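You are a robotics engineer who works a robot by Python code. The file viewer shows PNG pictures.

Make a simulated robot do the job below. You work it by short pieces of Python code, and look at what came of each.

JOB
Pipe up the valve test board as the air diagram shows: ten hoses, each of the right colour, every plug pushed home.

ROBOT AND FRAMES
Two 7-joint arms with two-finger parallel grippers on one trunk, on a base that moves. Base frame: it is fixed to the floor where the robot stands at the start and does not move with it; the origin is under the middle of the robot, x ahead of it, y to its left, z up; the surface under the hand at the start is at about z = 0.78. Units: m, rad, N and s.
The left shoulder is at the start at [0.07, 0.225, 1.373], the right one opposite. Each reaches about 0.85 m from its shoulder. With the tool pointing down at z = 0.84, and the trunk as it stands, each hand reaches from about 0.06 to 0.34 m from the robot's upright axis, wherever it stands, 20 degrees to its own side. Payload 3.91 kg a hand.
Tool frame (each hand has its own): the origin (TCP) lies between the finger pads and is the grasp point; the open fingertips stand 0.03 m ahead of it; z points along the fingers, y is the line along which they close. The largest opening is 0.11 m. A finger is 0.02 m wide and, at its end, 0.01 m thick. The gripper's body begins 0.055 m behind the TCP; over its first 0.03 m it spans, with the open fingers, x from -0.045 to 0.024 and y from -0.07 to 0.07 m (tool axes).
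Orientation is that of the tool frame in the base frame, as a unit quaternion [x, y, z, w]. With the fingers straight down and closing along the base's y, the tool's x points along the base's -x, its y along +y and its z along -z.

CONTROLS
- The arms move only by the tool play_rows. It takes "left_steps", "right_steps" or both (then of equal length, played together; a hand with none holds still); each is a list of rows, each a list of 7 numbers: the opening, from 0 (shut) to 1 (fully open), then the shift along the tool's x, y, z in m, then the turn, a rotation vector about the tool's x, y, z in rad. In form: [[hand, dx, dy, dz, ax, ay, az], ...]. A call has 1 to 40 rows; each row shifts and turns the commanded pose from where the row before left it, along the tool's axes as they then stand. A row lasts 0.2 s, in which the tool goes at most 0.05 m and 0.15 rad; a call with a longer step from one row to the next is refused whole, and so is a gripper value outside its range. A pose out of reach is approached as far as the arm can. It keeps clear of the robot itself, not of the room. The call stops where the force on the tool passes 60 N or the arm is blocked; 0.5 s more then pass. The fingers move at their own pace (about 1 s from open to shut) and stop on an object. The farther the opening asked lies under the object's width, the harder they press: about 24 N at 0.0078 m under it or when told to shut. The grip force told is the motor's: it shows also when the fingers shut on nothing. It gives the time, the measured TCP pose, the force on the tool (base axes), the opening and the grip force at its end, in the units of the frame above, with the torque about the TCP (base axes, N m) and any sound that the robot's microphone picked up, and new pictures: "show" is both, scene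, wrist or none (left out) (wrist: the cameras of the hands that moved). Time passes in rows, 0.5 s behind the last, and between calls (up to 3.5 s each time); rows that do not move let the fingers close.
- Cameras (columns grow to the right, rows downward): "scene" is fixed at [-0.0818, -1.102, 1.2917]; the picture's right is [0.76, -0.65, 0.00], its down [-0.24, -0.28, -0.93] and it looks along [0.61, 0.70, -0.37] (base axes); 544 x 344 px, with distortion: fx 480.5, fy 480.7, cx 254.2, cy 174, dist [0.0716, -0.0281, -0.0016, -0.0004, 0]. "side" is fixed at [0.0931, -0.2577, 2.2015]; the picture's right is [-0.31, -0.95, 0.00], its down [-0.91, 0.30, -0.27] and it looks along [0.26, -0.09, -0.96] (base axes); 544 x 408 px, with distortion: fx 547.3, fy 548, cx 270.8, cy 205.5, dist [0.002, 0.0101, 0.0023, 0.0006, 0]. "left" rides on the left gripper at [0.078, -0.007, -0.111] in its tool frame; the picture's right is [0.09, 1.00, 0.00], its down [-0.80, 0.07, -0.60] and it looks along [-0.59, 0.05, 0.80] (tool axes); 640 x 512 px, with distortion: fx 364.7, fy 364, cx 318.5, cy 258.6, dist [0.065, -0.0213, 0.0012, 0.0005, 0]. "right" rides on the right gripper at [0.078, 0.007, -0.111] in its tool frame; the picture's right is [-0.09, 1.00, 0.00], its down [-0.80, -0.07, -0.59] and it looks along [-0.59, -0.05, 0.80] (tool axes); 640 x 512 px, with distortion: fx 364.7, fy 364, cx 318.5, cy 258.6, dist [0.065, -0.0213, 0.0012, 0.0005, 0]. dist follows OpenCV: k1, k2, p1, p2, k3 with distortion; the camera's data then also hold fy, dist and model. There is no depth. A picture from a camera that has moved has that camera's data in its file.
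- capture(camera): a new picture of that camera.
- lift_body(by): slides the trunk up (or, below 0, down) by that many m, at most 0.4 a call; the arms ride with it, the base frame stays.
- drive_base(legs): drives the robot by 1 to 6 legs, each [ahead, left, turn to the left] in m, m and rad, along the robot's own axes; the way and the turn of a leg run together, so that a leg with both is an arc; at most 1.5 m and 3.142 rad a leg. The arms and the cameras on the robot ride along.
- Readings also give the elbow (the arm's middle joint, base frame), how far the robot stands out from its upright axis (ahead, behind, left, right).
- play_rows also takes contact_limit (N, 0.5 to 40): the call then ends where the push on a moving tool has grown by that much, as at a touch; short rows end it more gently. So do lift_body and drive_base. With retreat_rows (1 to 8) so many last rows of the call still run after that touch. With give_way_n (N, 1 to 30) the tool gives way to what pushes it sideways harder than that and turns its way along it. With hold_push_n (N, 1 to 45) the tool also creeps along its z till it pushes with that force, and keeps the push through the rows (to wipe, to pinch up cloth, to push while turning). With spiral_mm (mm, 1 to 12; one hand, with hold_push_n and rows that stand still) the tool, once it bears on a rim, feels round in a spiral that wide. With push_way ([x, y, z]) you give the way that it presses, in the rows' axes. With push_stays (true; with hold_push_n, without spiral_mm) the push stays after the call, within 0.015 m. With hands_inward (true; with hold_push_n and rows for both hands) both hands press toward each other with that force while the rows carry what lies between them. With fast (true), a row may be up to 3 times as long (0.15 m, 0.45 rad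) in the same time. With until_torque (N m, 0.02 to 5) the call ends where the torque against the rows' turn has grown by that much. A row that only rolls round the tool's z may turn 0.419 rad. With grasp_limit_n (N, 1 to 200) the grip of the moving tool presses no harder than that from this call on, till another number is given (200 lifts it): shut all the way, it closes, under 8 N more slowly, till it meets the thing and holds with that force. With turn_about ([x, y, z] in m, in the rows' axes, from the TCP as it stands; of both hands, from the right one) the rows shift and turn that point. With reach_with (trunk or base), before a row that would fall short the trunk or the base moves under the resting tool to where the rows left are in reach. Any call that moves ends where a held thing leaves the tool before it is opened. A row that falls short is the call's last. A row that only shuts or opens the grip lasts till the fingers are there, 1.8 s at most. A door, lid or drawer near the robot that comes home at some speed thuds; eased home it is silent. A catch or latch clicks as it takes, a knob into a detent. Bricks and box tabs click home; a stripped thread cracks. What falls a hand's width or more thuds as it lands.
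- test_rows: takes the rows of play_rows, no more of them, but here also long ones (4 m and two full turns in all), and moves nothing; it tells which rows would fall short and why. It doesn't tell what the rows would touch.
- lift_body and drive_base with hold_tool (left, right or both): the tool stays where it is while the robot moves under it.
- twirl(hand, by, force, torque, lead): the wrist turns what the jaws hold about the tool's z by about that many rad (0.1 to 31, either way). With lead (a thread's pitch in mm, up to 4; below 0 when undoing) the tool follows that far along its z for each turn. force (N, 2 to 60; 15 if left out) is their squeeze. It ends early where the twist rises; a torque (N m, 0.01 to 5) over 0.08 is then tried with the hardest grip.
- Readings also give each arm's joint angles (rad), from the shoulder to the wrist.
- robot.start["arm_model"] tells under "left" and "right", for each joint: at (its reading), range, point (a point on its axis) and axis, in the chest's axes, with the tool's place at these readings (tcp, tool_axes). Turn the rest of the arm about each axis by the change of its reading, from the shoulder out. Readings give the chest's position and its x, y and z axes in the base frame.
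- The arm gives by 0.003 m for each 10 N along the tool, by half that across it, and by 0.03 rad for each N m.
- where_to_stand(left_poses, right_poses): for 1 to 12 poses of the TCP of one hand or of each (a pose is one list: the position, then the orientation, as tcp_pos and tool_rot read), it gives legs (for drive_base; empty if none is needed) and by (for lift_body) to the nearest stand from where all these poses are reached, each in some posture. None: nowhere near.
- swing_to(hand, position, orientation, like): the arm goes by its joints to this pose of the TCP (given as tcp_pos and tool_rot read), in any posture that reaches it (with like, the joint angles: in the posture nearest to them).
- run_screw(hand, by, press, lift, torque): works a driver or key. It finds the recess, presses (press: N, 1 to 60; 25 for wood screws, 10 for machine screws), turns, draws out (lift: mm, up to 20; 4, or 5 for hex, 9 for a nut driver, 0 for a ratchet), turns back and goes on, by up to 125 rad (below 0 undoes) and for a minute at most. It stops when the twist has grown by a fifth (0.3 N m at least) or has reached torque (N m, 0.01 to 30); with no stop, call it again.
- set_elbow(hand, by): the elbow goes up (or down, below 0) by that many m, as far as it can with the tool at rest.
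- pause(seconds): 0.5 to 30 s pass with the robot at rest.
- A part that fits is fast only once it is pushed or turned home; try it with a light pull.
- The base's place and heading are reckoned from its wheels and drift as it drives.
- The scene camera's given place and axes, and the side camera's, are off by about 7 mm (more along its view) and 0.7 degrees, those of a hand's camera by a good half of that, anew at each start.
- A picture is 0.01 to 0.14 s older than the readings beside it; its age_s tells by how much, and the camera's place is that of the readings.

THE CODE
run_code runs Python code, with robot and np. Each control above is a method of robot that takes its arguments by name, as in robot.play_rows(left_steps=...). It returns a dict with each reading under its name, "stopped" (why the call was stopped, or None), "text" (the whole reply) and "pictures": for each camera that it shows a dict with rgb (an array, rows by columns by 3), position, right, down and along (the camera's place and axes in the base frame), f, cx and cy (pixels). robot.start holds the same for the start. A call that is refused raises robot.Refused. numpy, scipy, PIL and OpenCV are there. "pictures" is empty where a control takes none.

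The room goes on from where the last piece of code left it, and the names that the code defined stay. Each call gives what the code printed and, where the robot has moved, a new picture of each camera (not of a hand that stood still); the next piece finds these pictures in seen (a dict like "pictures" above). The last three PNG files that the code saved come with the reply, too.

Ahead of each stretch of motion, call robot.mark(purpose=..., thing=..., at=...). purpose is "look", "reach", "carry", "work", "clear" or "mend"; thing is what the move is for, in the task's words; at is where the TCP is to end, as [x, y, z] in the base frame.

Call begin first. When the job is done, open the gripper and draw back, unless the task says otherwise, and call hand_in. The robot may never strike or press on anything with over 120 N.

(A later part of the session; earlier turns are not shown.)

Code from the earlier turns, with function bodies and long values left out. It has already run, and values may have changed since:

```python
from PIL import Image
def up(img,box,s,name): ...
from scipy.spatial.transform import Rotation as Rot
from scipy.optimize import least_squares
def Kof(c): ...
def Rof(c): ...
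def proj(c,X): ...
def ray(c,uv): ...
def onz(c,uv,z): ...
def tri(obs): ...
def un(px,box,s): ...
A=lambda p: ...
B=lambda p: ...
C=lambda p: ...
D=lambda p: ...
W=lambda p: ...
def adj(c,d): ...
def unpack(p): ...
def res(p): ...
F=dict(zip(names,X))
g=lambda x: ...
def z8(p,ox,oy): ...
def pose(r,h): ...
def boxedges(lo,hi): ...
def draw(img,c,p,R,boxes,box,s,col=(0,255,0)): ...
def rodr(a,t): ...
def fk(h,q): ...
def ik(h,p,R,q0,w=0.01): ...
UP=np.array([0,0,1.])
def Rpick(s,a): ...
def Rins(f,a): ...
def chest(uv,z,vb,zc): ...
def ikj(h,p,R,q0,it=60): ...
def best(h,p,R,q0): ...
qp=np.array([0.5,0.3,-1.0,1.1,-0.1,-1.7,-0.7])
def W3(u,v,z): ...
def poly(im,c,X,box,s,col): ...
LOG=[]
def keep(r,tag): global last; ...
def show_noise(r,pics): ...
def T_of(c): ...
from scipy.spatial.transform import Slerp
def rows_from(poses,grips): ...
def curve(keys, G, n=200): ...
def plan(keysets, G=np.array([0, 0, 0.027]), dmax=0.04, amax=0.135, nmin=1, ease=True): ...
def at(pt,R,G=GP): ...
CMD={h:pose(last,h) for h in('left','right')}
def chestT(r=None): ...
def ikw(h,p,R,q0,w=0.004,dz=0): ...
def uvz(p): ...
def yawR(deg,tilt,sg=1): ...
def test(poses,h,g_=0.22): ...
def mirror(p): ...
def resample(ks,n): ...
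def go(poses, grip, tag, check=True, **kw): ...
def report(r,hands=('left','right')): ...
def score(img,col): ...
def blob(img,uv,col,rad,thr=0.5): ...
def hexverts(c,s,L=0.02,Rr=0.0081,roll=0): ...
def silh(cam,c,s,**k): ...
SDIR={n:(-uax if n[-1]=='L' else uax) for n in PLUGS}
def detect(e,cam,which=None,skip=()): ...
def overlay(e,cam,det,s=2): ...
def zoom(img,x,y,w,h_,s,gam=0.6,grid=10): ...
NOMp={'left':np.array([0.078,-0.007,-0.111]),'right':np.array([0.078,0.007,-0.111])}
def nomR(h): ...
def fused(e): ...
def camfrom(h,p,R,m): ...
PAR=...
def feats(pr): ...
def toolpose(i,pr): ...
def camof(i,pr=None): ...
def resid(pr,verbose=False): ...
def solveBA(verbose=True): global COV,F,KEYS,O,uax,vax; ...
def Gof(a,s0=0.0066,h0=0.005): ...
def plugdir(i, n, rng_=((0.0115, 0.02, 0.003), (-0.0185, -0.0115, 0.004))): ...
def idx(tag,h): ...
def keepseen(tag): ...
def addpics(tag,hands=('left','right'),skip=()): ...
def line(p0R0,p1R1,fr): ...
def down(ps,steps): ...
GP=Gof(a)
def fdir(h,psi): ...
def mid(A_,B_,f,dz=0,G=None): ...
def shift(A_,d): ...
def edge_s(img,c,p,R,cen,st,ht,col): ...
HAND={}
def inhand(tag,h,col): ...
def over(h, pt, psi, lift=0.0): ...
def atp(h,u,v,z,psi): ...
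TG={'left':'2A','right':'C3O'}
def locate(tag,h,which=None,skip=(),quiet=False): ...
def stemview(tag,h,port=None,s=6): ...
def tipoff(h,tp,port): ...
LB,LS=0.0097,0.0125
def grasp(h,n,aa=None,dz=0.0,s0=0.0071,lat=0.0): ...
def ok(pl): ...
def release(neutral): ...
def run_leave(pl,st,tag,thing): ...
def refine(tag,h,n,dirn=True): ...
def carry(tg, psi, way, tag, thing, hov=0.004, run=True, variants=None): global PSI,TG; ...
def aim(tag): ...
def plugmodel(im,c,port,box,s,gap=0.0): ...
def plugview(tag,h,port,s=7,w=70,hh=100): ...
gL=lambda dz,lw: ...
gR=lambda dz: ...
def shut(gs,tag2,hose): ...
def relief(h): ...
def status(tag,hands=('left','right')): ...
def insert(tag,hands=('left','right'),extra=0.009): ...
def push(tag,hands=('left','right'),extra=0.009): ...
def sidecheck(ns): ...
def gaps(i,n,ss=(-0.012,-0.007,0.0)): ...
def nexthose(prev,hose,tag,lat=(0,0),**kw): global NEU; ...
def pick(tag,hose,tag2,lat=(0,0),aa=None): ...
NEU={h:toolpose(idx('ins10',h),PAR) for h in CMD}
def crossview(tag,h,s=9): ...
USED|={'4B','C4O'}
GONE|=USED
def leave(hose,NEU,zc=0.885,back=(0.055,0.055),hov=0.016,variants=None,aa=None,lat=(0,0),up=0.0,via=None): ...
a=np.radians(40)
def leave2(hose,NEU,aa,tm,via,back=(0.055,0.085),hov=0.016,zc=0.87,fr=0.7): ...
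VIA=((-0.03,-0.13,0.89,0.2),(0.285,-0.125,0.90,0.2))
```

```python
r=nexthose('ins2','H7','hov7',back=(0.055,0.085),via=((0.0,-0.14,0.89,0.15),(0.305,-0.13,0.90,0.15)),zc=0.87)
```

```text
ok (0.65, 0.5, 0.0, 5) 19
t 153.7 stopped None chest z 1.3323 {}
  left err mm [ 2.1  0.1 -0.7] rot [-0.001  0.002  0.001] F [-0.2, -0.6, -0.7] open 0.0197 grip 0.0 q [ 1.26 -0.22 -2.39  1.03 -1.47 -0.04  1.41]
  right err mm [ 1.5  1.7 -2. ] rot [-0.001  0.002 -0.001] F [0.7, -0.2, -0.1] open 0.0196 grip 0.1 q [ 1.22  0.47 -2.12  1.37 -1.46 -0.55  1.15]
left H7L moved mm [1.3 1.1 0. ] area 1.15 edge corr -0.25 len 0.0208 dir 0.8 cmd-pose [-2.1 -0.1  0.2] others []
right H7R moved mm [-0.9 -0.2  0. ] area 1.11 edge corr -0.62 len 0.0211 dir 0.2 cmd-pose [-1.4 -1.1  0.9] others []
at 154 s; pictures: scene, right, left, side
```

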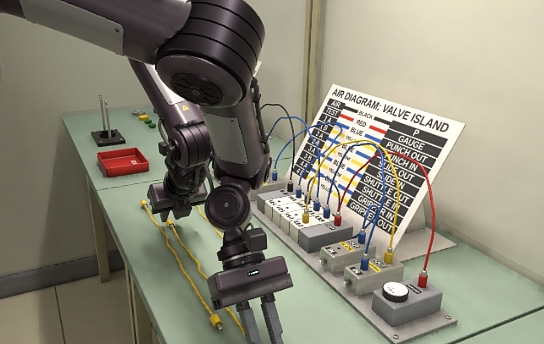

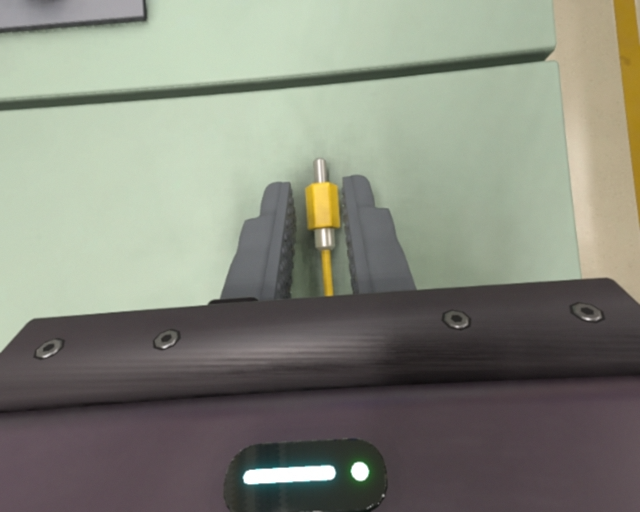

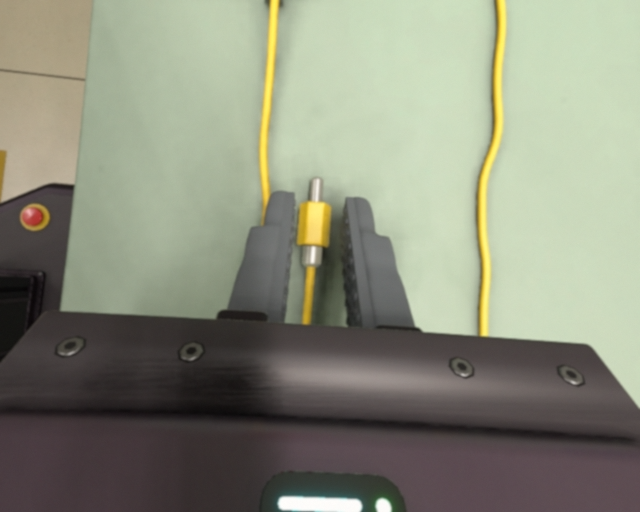

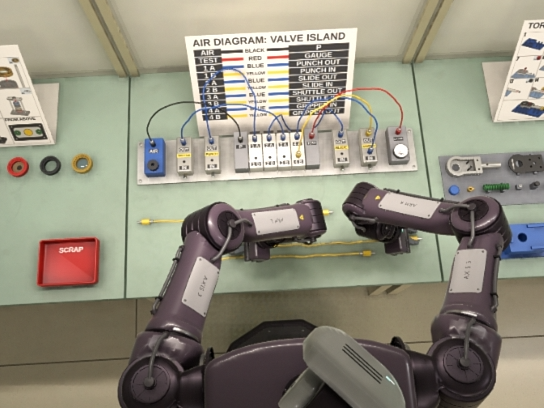

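```python
r=pick('hov7','H7','grip7',lat=(0.0007,0))
```

```text
t 155.9 stopped None chest z 1.3323 {}
  left err mm [-1.  -1.  -0.6] rot [ 0.002 -0.    -0.003] F [0.3, 0.0, 2.8] open 0.0139 grip 24.1 q [ 1.21 -0.26 -2.41  0.94 -1.45 -0.04  1.38]
  right err mm [ 0.6  0.2 -1.1] rot [0.003 0.003 0.001] F [-0.2, -0.7, 0.2] open 0.0137 grip 24.0 q [ 1.18  0.45 -2.13  1.32 -1.42 -0.56  1.13]
left centre [0.0004 0.     0.0303] len 0.0209 tilt 40.12 front margin mm 3.1 lower corner under axis mm 5.87
right centre [-0.0007  0.      0.0296] len 0.0209 tilt 39.99 front margin mm 1.85 lower corner under axis mm 5.71
at 156 s; pictures: scene, right, left, side, a.png
```

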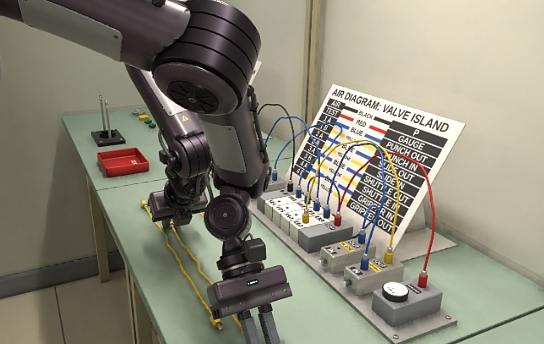

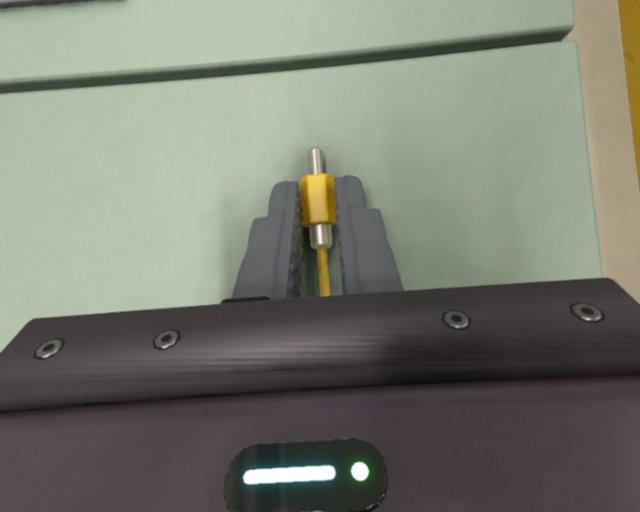

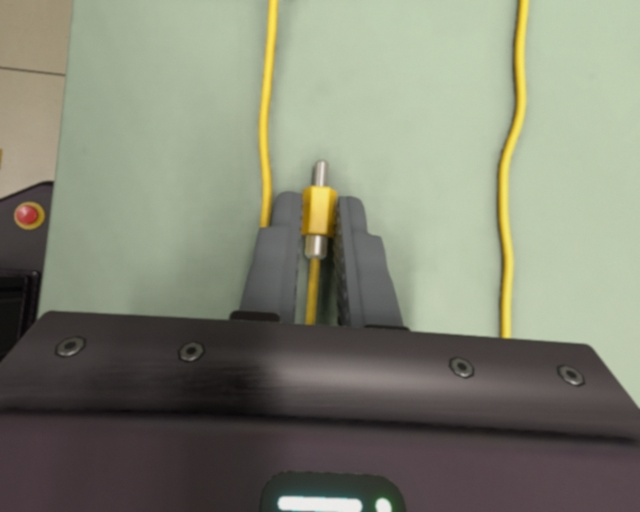

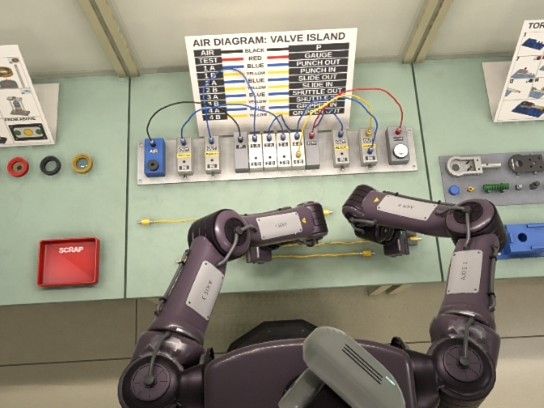

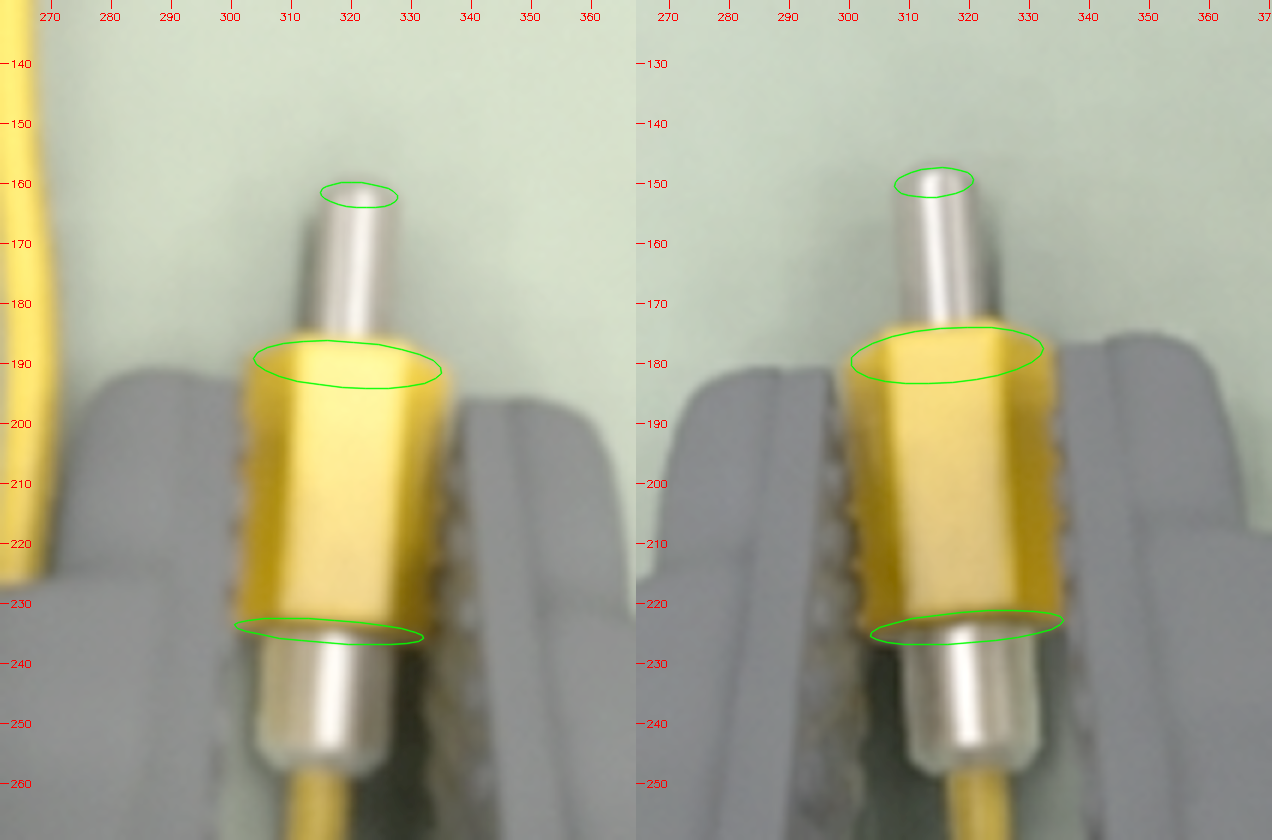

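```python
r=carry(('2B','C3I'),(15,12),[((-0.07,-0.16,0.91),(0.245,-0.16,0.91)),((-0.02,-0.062,0.89),(0.176,-0.062,0.89))],'over7','yellow hose to 2B and SLIDE IN',hov=0.006)
if r: Image.fromarray(np.hstack([crossview('over7','left'),crossview('over7','right')])).save('b.png')
```

```text
24 rows
t 160.9 stopped None chest z 1.3335 {}
  left err mm [-2.  -0.5  1.5] rot [ 0.003 -0.     0.001] F [-0.1, 0.4, 0.6] open 0.0139 grip 23.5 q [ 1.22  0.35 -2.06  1.32 -0.1  -0.66  1.94]
  right err mm [-2.1  2.8 -0.5] rot [ 0.    -0.001  0.007] F [0.1, -0.2, -0.3] open 0.0137 grip 24.1 q [ 1.07  0.73 -1.86  1.44  0.03 -0.52  1.63]
left seen {'1B': (0.0, 0.1), '2B': (-0.1, -0.2), '3B': (-0.0, 0.1)} d [ 0.4  1.  -0.6  0.6 -0.1  0.1]
left 2B tip off mm [-0.6 -2.   7.2] axis [ 0.     0.003 -1.   ]
right seen {'3B': (0.1, 0.0), 'C3I': (-0.0, -0.0)} d [ 1.  -0.4 -0.1 -0.4 -0.1 -1.1]
right C3I tip off mm [-1.7 -1.3  5.2] axis [-0.  0. -1.]
at 162 s; pictures: scene, right, left, side, a.png, b.png
```

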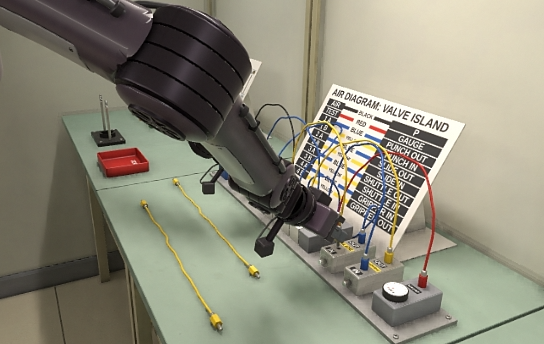

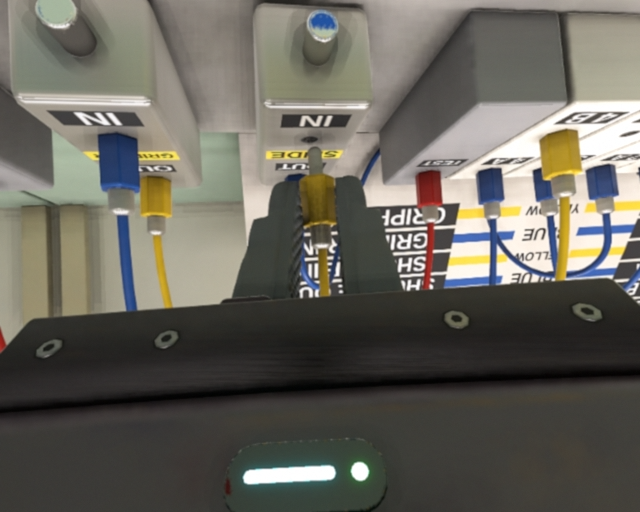

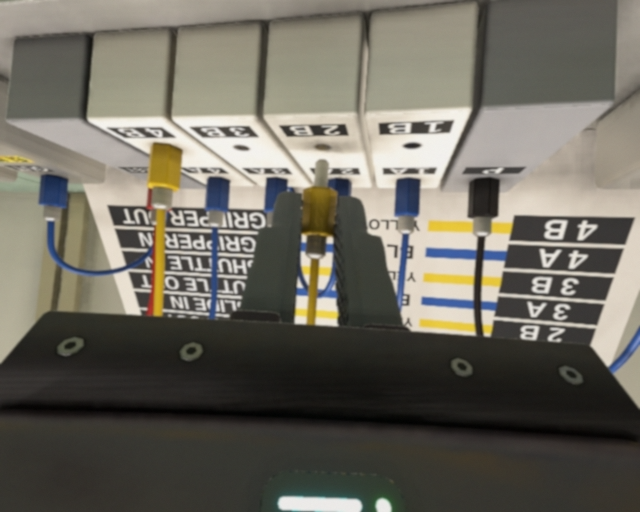

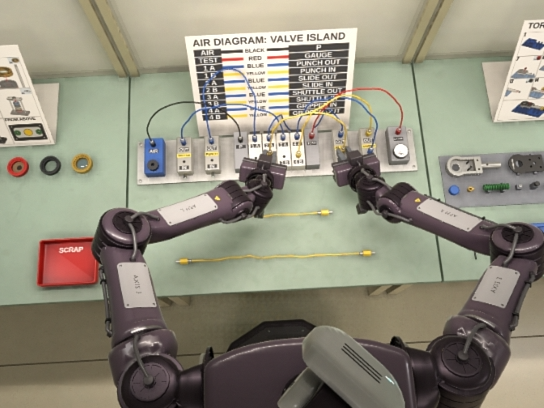

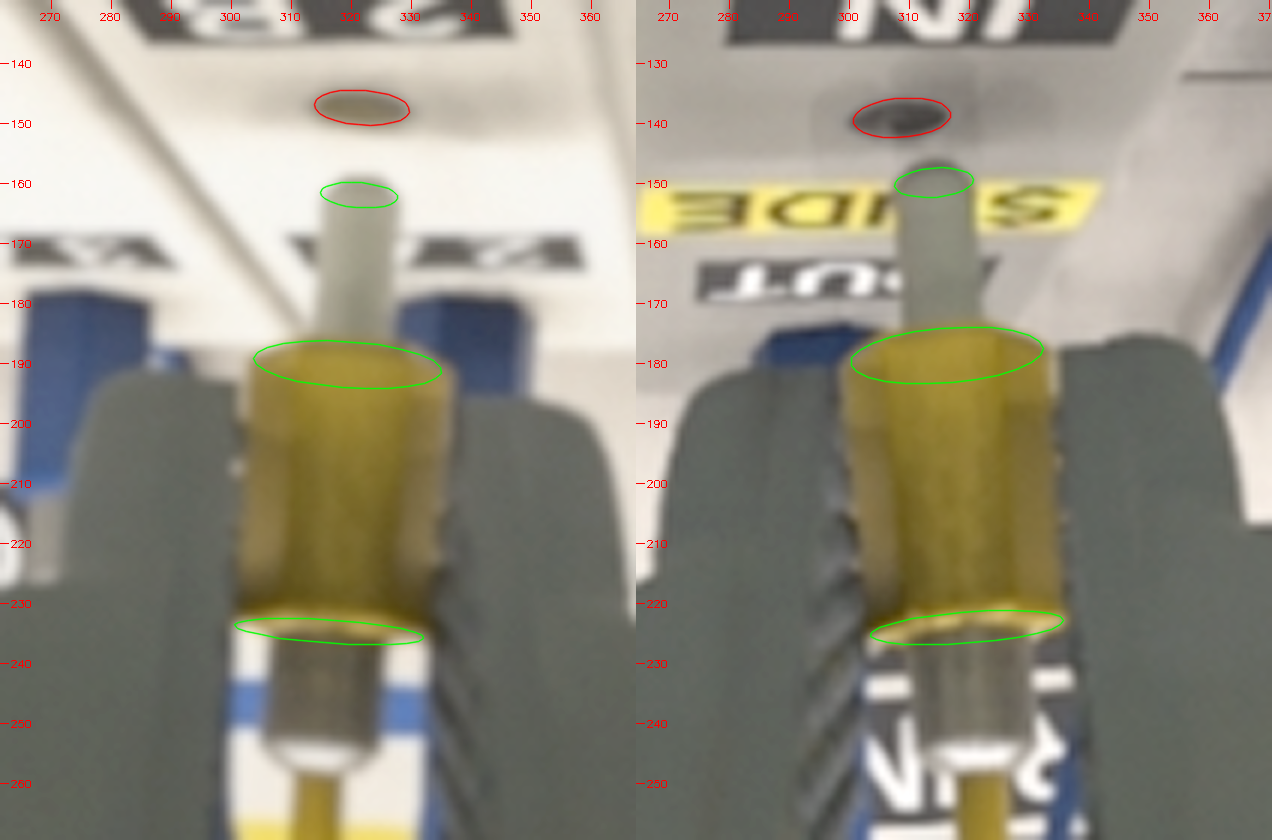

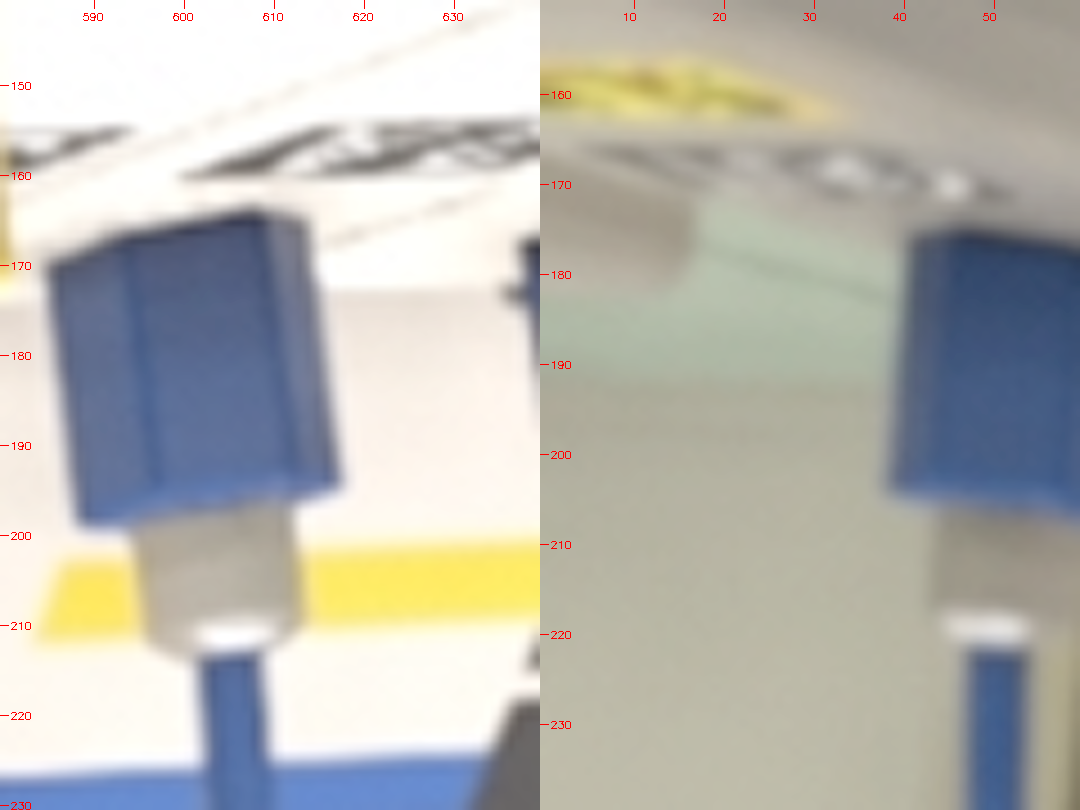

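```python
for h,dy,ds in(('left',0.0001,0.0003),('right',0.0001,0.0003)):
    cen,st_=HAND[h]; HAND[h]=(cen+st_*ds+[0,dy,0],st_)
r=insert('ins7')
```

```text
t 163.2 stopped None chest z 1.3342 {}
  left err mm [-0.4 -1.   0.4] rot [-0.012 -0.001 -0.001] F [-1.9, 0.6, 5.1] open 0.0139 grip 24.1 q [ 1.21  0.32 -2.09  1.26 -0.05 -0.63  1.95]
  right err mm [-0.3  0.8  2.9] rot [ 0.005 -0.002 -0.002] F [-0.3, 1.8, 3.4] open 0.0137 grip 23.7 q [ 1.05  0.71 -1.85  1.4   0.04 -0.51  1.63]
left 2B tip off mm [-0.   0.3 -5.9] ['1B', '3B']
right C3I tip off mm [ 0.5 -1.  -2.8] []
t 164.8 stopped None chest z 1.3337 {'heard': 'snap, snap'}
  left err mm [ 1.9 -0.5  7.6] rot [-0.02  -0.019  0.   ] F [-0.5, 1.0, 16.1] open 0.0139 grip 23.7 q [ 1.18  0.3  -2.1   1.22 -0.01 -0.62  1.93]
  right err mm [ 1.5 -0.4  8.3] rot [ 0.002 -0.017 -0.008] F [-3.4, -0.1, 12.8] open 0.0137 grip 24.0 q [ 1.02  0.69 -1.86  1.35  0.08 -0.49  1.62]
left 2B tip off mm [  0.3   0.6 -13.8] ['1B']
right C3I tip off mm [ -0.5   0.1 -12.6] []
at 165 s; pictures: scene, right, left, side, a.png
```

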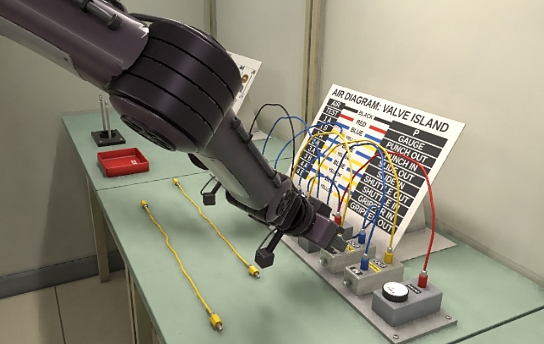

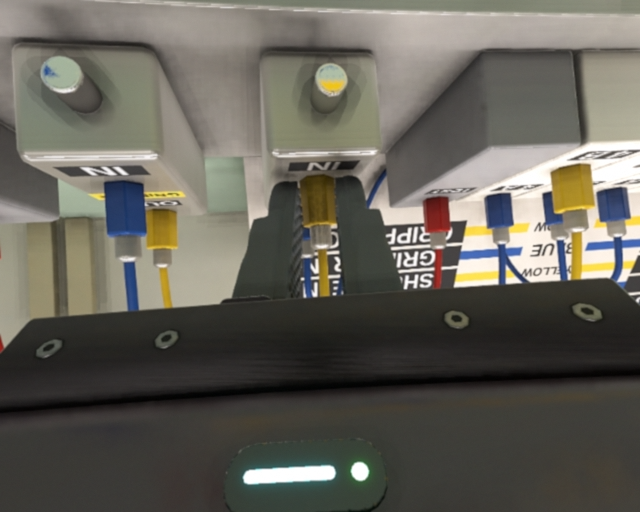

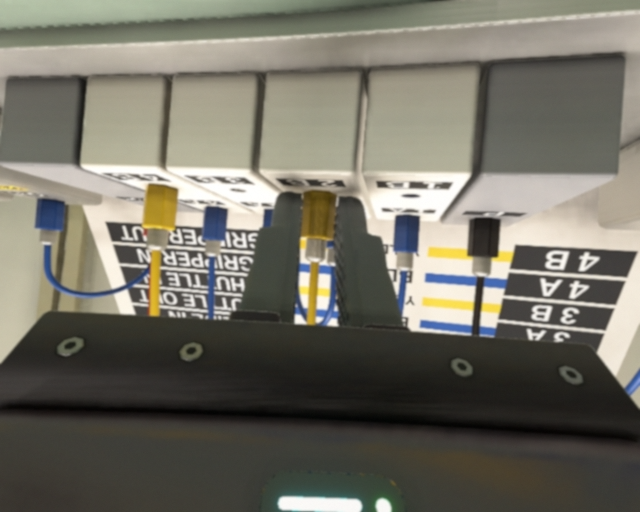

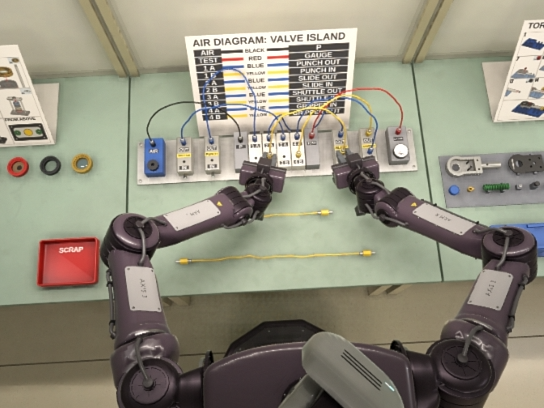

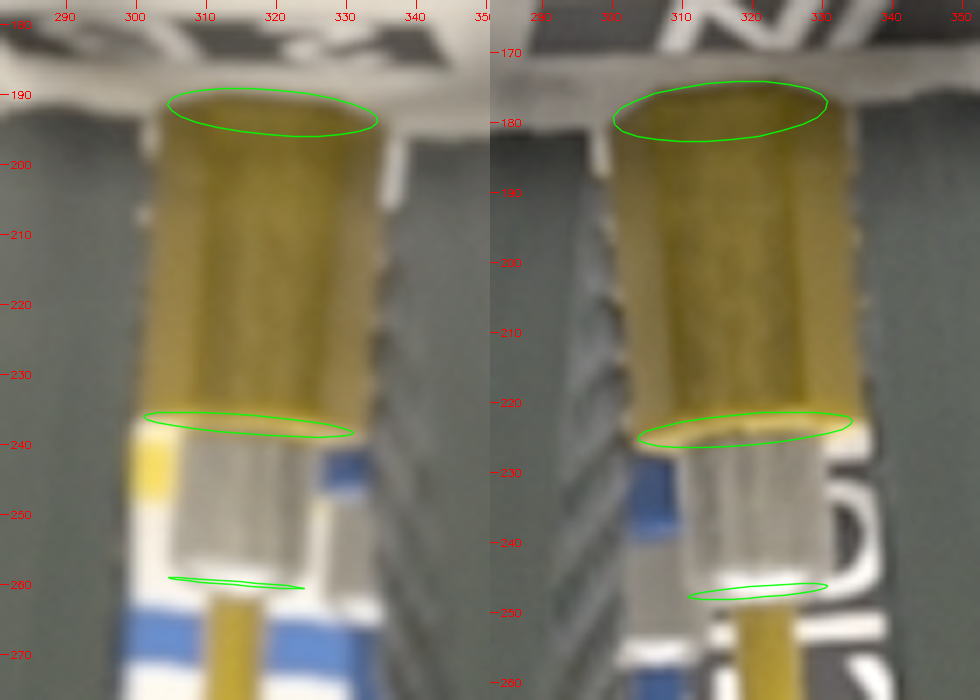

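```python
USED|={'2B','C3I'}; GONE|=USED
r=nexthose('ins7','H8','hov8',zc=0.87)
```

```text
ok (0.65, 0.5, 0.0, 5) 18
t 169.9 stopped None chest z 1.3323 {}
  left err mm [ 2.6  2.3 -3.7] rot [-0.007  0.001 -0.003] F [0.0, -0.4, 0.0] open 0.0198 grip 0.1 q [ 1.34  0.16 -2.4   1.43 -1.38 -0.26  1.45]
  right err mm [ 0.3 -0.3 -0.4] rot [ 0.003 -0.007 -0.005] F [0.8, 0.1, 0.5] open 0.02 grip 0.0 q [ 1.31  0.04 -2.35  1.38 -1.45 -0.22  1.52]
left H8L moved mm [1.2 0.1 0. ] area 1.14 edge corr -0.2 len 0.0208 dir -1.4 cmd-pose [-3.1 -2.   3.1] others ['H4L']
right H8R moved mm [-0.3  0.2  0. ] area 1.09 edge corr -0.55 len 0.0208 dir -0.5 cmd-pose [0.3 0.6 0.1] others []
at 170 s; pictures: scene, right, left, side
```

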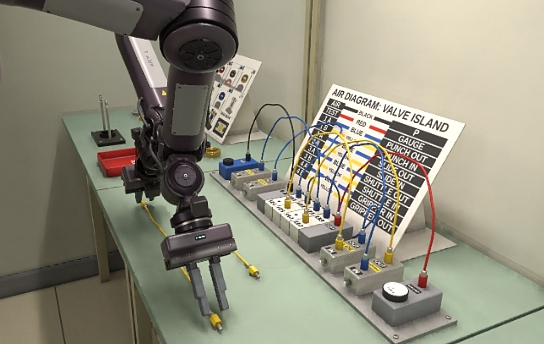

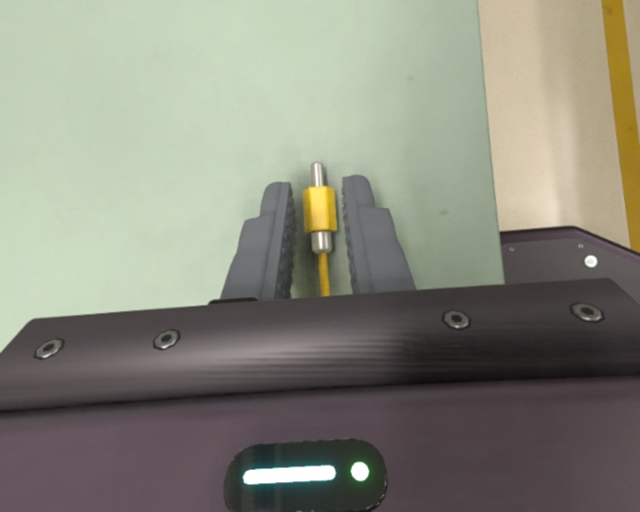

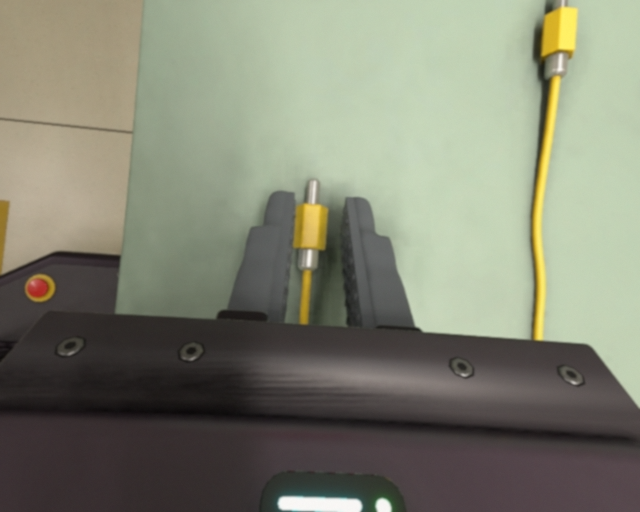

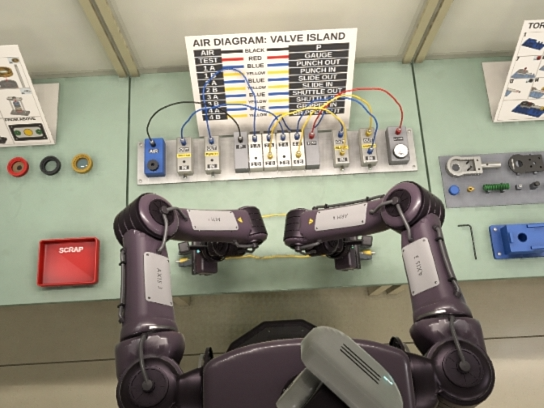

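```python
r=pick('hov8','H8','grip8')
```

```text
t 172.0 stopped None chest z 1.3324 {}
  left err mm [-0.1 -3.1  0.3] rot [ 0.004  0.001 -0.004] F [1.4, 0.4, 2.0] open 0.0136 grip 23.7 q [ 1.29  0.12 -2.4   1.36 -1.38 -0.26  1.44]
  right err mm [1.3 0.6 1.7] rot [-0.008  0.003  0.001] F [0.8, -1.3, 1.5] open 0.0136 grip 24.1 q [ 1.26  0.01 -2.38  1.3  -1.43 -0.22  1.48]
left centre [0.0003 0.     0.0309] len 0.0209 tilt 40.22 front margin mm 3.44 lower corner under axis mm 5.35
right centre [-0.0014  0.      0.0308] len 0.021 tilt 40.5 front margin mm 2.17 lower corner under axis mm 4.4
at 172 s; pictures: scene, right, left, side, a.png
```

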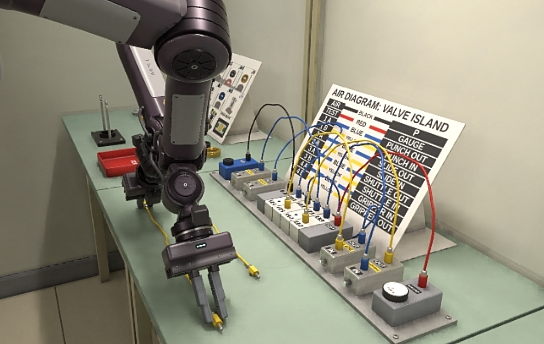

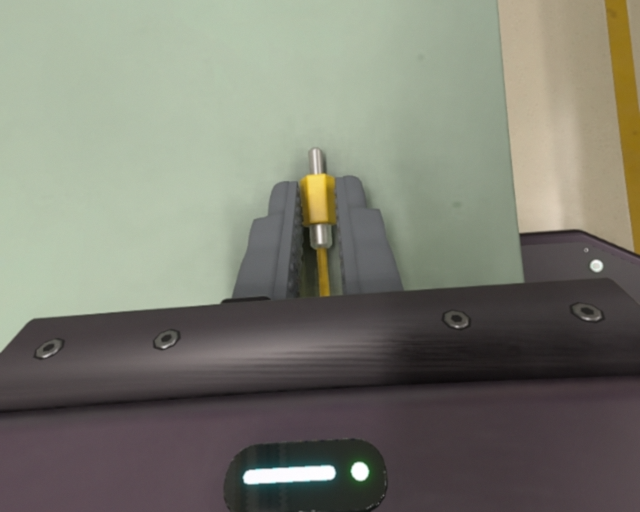

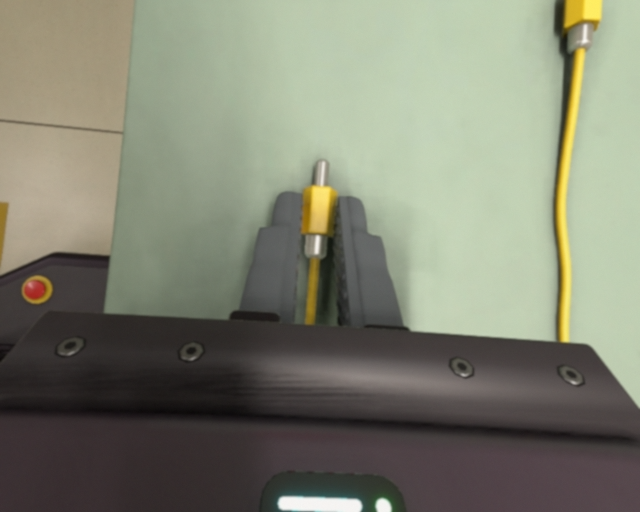

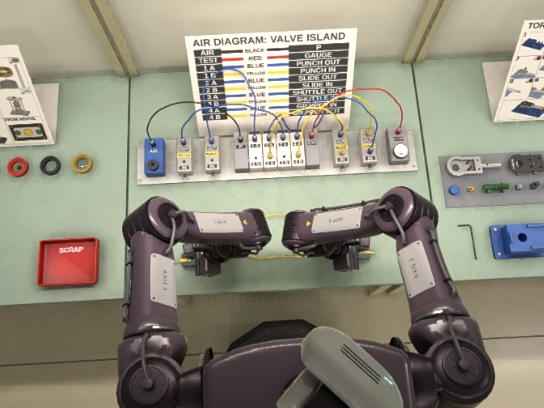

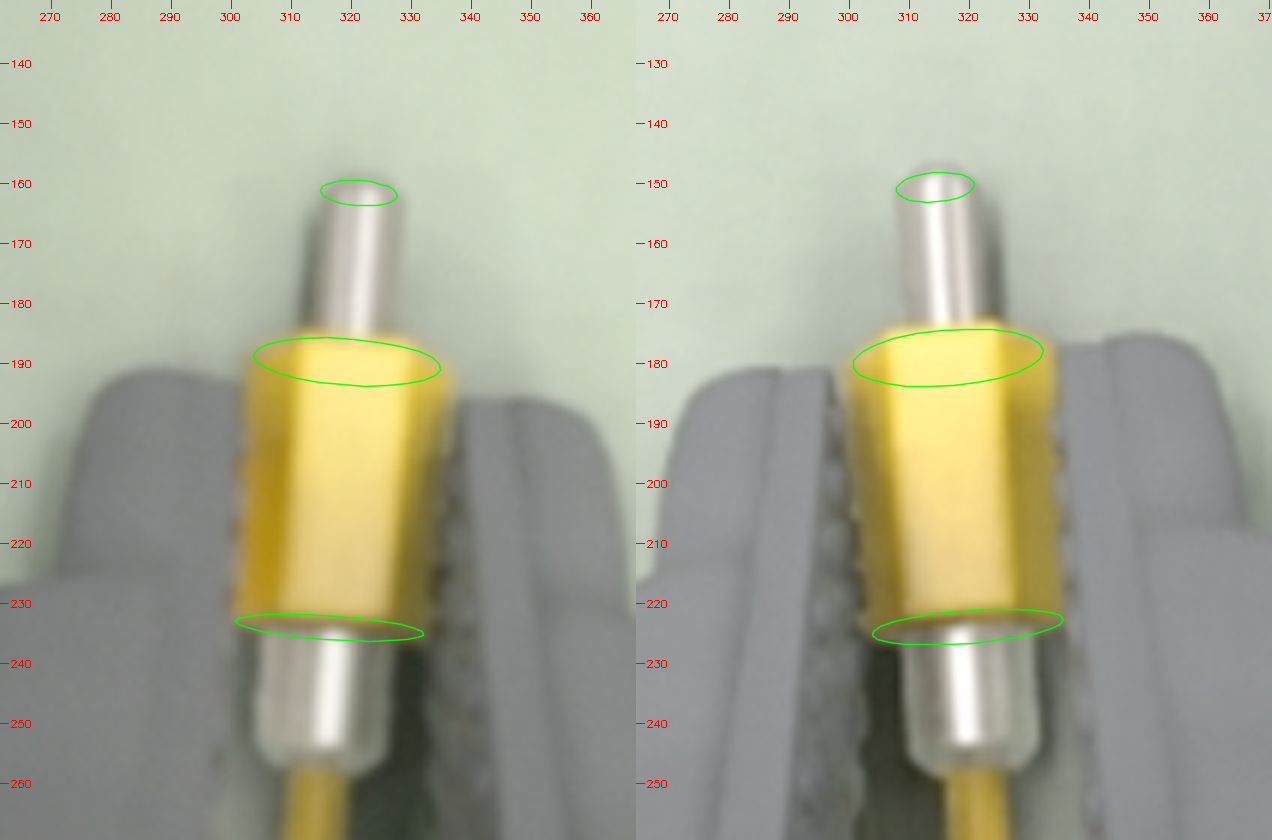

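```python
def seth(h,h0):
    cen,st_=HAND[h]; ht=np.array([st_[2],0,-st_[0]]); cor=np.array([-0.0097,0,PAR['fing'][0]]); d=h0-(cen-cor)@ht
    cp=NOMp[h]+PAR['mL' if h=='left' else 'mR'][:3]; rv=cp-cen; HAND[h]=(cen+rv*d/(rv@ht),st_)
seth('left',0.0056); seth('right',0.0053)
r=carry(('C1I','3B'),(12,8),[((-0.275,-0.17,0.91),(0.05,-0.17,0.91)),((-0.251,-0.064,0.89),(0.019,-0.064,0.89))],'over8','yellow hose to SHUTTLE IN and 3B',hov=0.006)
```

```text
23 rows
t 177.6 stopped None chest z 1.3353 {}
  left err mm [-2.8  0.8  0.4] rot [-0.001 -0.001  0.006] F [-0.1, 0.0, -0.3] open 0.0136 grip 23.9 q [ 1.2   0.86 -2.06  1.43  0.1  -0.37  1.71]
  right err mm [ 0.1  0.1 -0.4] rot [ 0.008  0.002 -0.002] F [0.1, 0.6, 0.5] open 0.0136 grip 23.5 q [ 1.28  0.22 -2.15  1.26 -0.23 -0.74  2.25]
left seen {'C1I': (-0.0, 0.0)} d [ 0.1  1.1 -0.8  0.3  0.1  0.1]
left C1I tip off mm [-1.4 -3.3  5.9] axis [ 0.001 -0.002 -1.   ]
right seen {'1B': (-0.0, -0.0), '3B': (0.0, 0.0)} d [-0.2  0.9 -0.1  0.5  0.   0.2]
right 3B tip off mm [-1.5 -1.1  5.3] axis [-0.002  0.009 -1.   ]
at 178 s; pictures: scene, right, left, side, a.png
```

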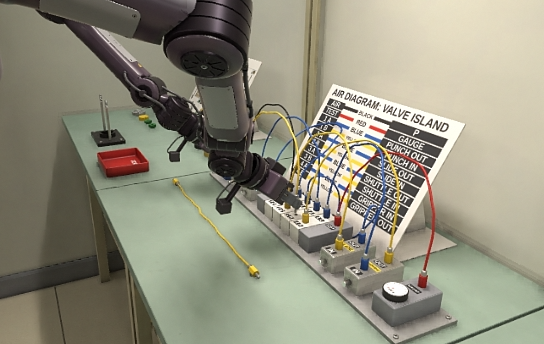

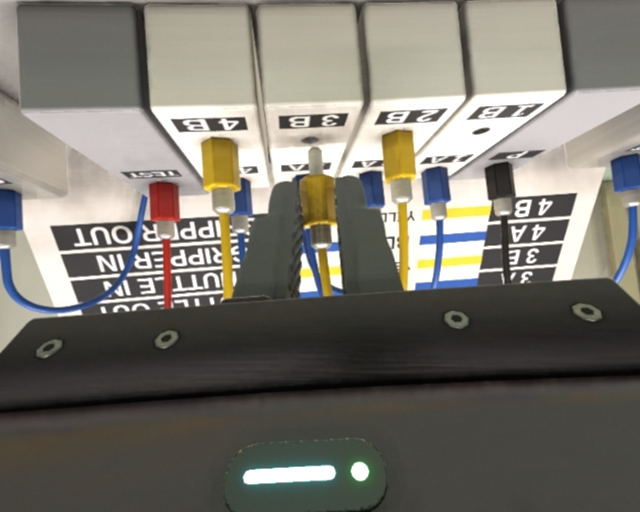

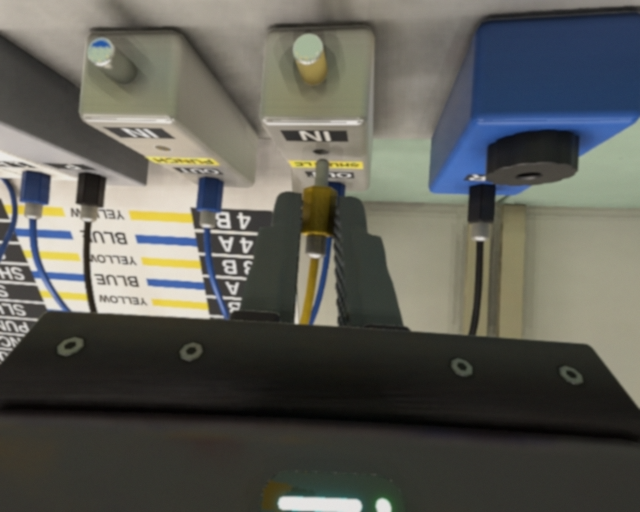

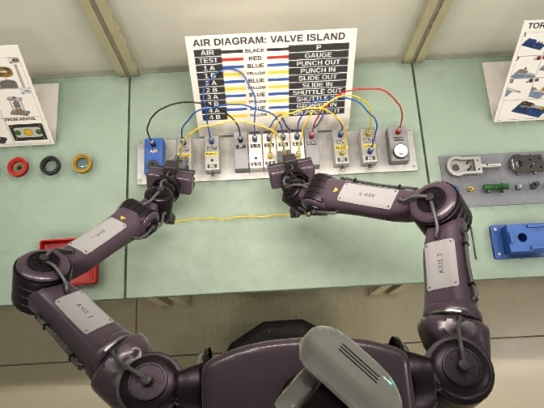

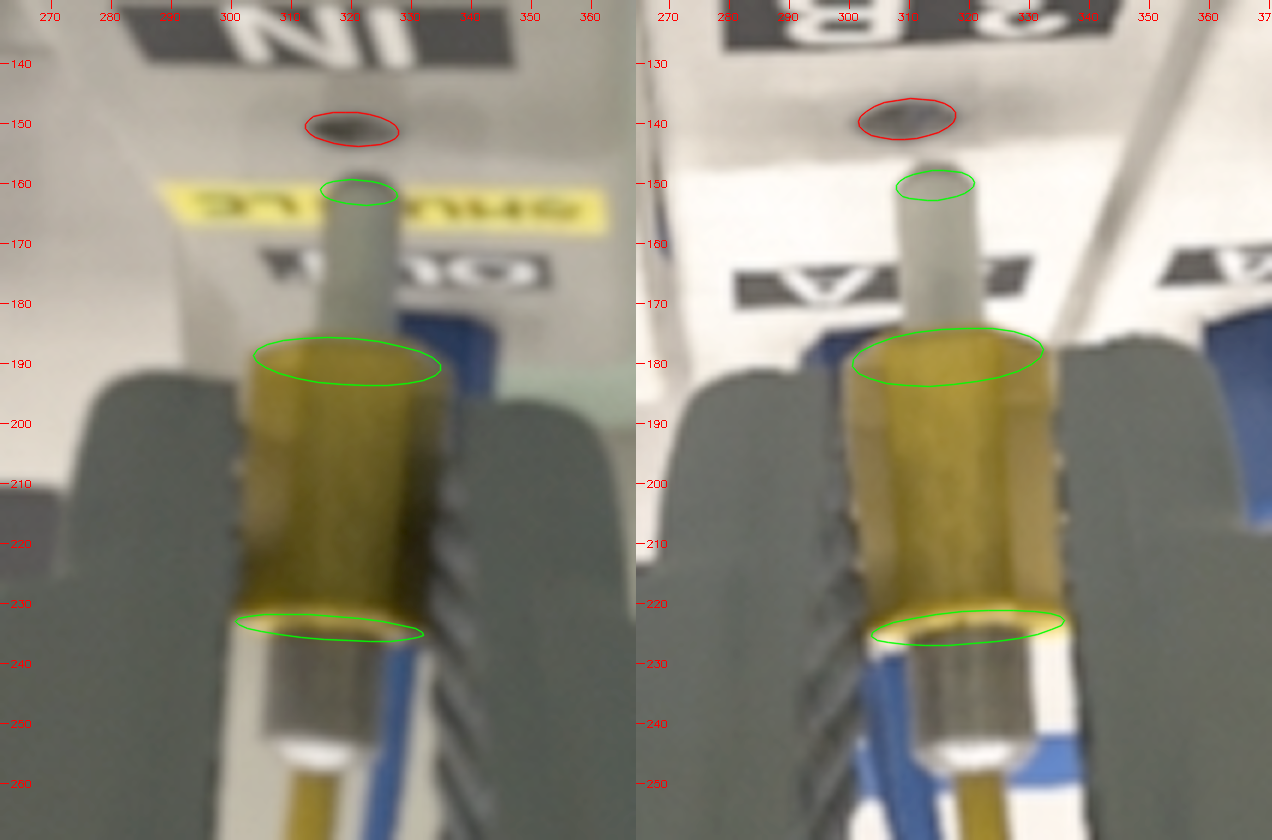

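```python
PC={'AIR':'black','P':'black','TEST':'red','GAUGE':'red','1A':'blue','2A':'blue','3A':'blue','4A':'blue','C1O':'blue','C2O':'blue','C3O':'blue','C4I':'blue','4B':'yellow','C4O':'yellow','2B':'yellow','C3I':'yellow','3B':'yellow','C1I':'yellow','1B':'yellow','C2I':'yellow'}
def locate2(tag,h,plugs,holes={}):
    i=idx(tag,h); e=LOG[i]; c=camof(i); Xs=[F[n] for n in e['det'] if n not in holes]+[F[n] for n in holes]; U=[e['det'][n] for n in e['det'] if n not in holes]+[np.array(v,float) for v in holes.values()]; sg=[(0.4,0.3)]*len(U); nm=[n for n in e['det'] if n not in holes]+list(holes)
    for n in plugs:
        X_=F[n]+UP*(LB+0.0002); uv=proj(c,X_)[0]; sc_=c['f']/((X_-c['position'])@Rof(c))[2]
        b=blob(e['pic']['rgb'],uv,PC[n],0.010*sc_); cen,ar=silh(c,X_,-UP)
        if b and 0.8<b[1]/ar<1.25: Xs.append(X_); U.append(b[0]-(cen-uv)); sg.append((0.5,1.0)); nm.append(n)
    Xs,U,sg=map(np.array,(Xs,U,sg)); k='d%d'%i
    def f(d):
        PAR[k]=d; return np.r_[((proj(camof(i),Xs)-U)/sg).ravel(),d/np.r_[[0.0006]*3,[0.0018]*3]]
    s=least_squares(f,PAR[k],loss='soft_l1',x_scale=0.001); PAR[k]=s.x
    print(h,dict(zip(nm,(U-proj(camof(i),Xs)).round(1).tolist())),(s.x*1000).round(1)); tp=toolpose(i,PAR); print('  tip off',tipoff(h,tp,TG[h]).round(1)); return tp
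CMD['left']=locate2('over8','left',['AIR','C2O','P','1A'],{'C1I':(320.4,151.2)})
CMD['right']=locate2('over8','right',['4B','2B','TEST','1A','P'])
```

```text
left {'C1I': [-0.0, 0.1], 'C2O': [-0.4, -0.2], '1A': [0.1, 0.3]} [ 0.1  1.  -0.8  0.4  0.1  0.3]
  tip off [-1.3 -3.2  5.8]
right {'1B': [-0.4, 0.0], '3B': [0.4, 0.1], '4B': [-0.4, -1.1], '2B': [-0.1, -1.2], 'TEST': [-0.2, 0.4], '1A': [0.2, -0.6], 'P': [0.6, 1.3]} [ 0.5  0.9 -0.3  0.   0.3 -0. ]
  tip off [-1.7 -0.5  5.1]
at 178 s; pictures: none, as the robot has not moved
```

```python
for h,dy,ds in(('left',0.0003,0.0003),('right',0.0001,0.0004)):
    cen,st_=HAND[h]; HAND[h]=(cen+st_*ds+[0,dy,0],st_)
r=insert('ins8')
```

```text
t 179.2 stopped None chest z 1.3353 {}
  left err mm [ 1.  -0.4  2. ] rot [-0.007 -0.003 -0.003] F [-1.5, -0.6, 3.9] open 0.0136 grip 24.3 q [ 1.18  0.83 -2.06  1.37  0.11 -0.34  1.71]
  right err mm [-0.   0.3  2.6] rot [ 0.001 -0.002  0.004] F [-1.2, 3.4, 3.6] open 0.0136 grip 24.4 q [ 1.26  0.21 -2.16  1.23 -0.21 -0.73  2.23]
left C1I tip off mm [ 0.1  1.3 -4. ] []
right 3B tip off mm [ 0.2 -0.2 -3.3] ['1B']
t 181.1 stopped None chest z 1.3343 {'heard': 'snap'}
  left err mm [ 4.2 -0.5  8.1] rot [-0.014 -0.023  0.003] F [-2.5, 0.0, 14.3] open 0.0136 grip 24.0 q [ 1.14  0.8  -2.05  1.32  0.15 -0.33  1.7 ]
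  right err mm [ 1.  -0.3  7.7] rot [-0.002 -0.02  -0.003] F [-1.1, 0.8, 14.7] open 0.0136 grip 23.6 q [ 1.23  0.18 -2.18  1.17 -0.17 -0.73  2.22]
left C1I tip off mm [ -0.2   3.2 -12.1] []
right 3B tip off mm [  0.    0.1 -13.2] ['1B']
at 181 s; pictures: scene, right, left, side, a.png
```

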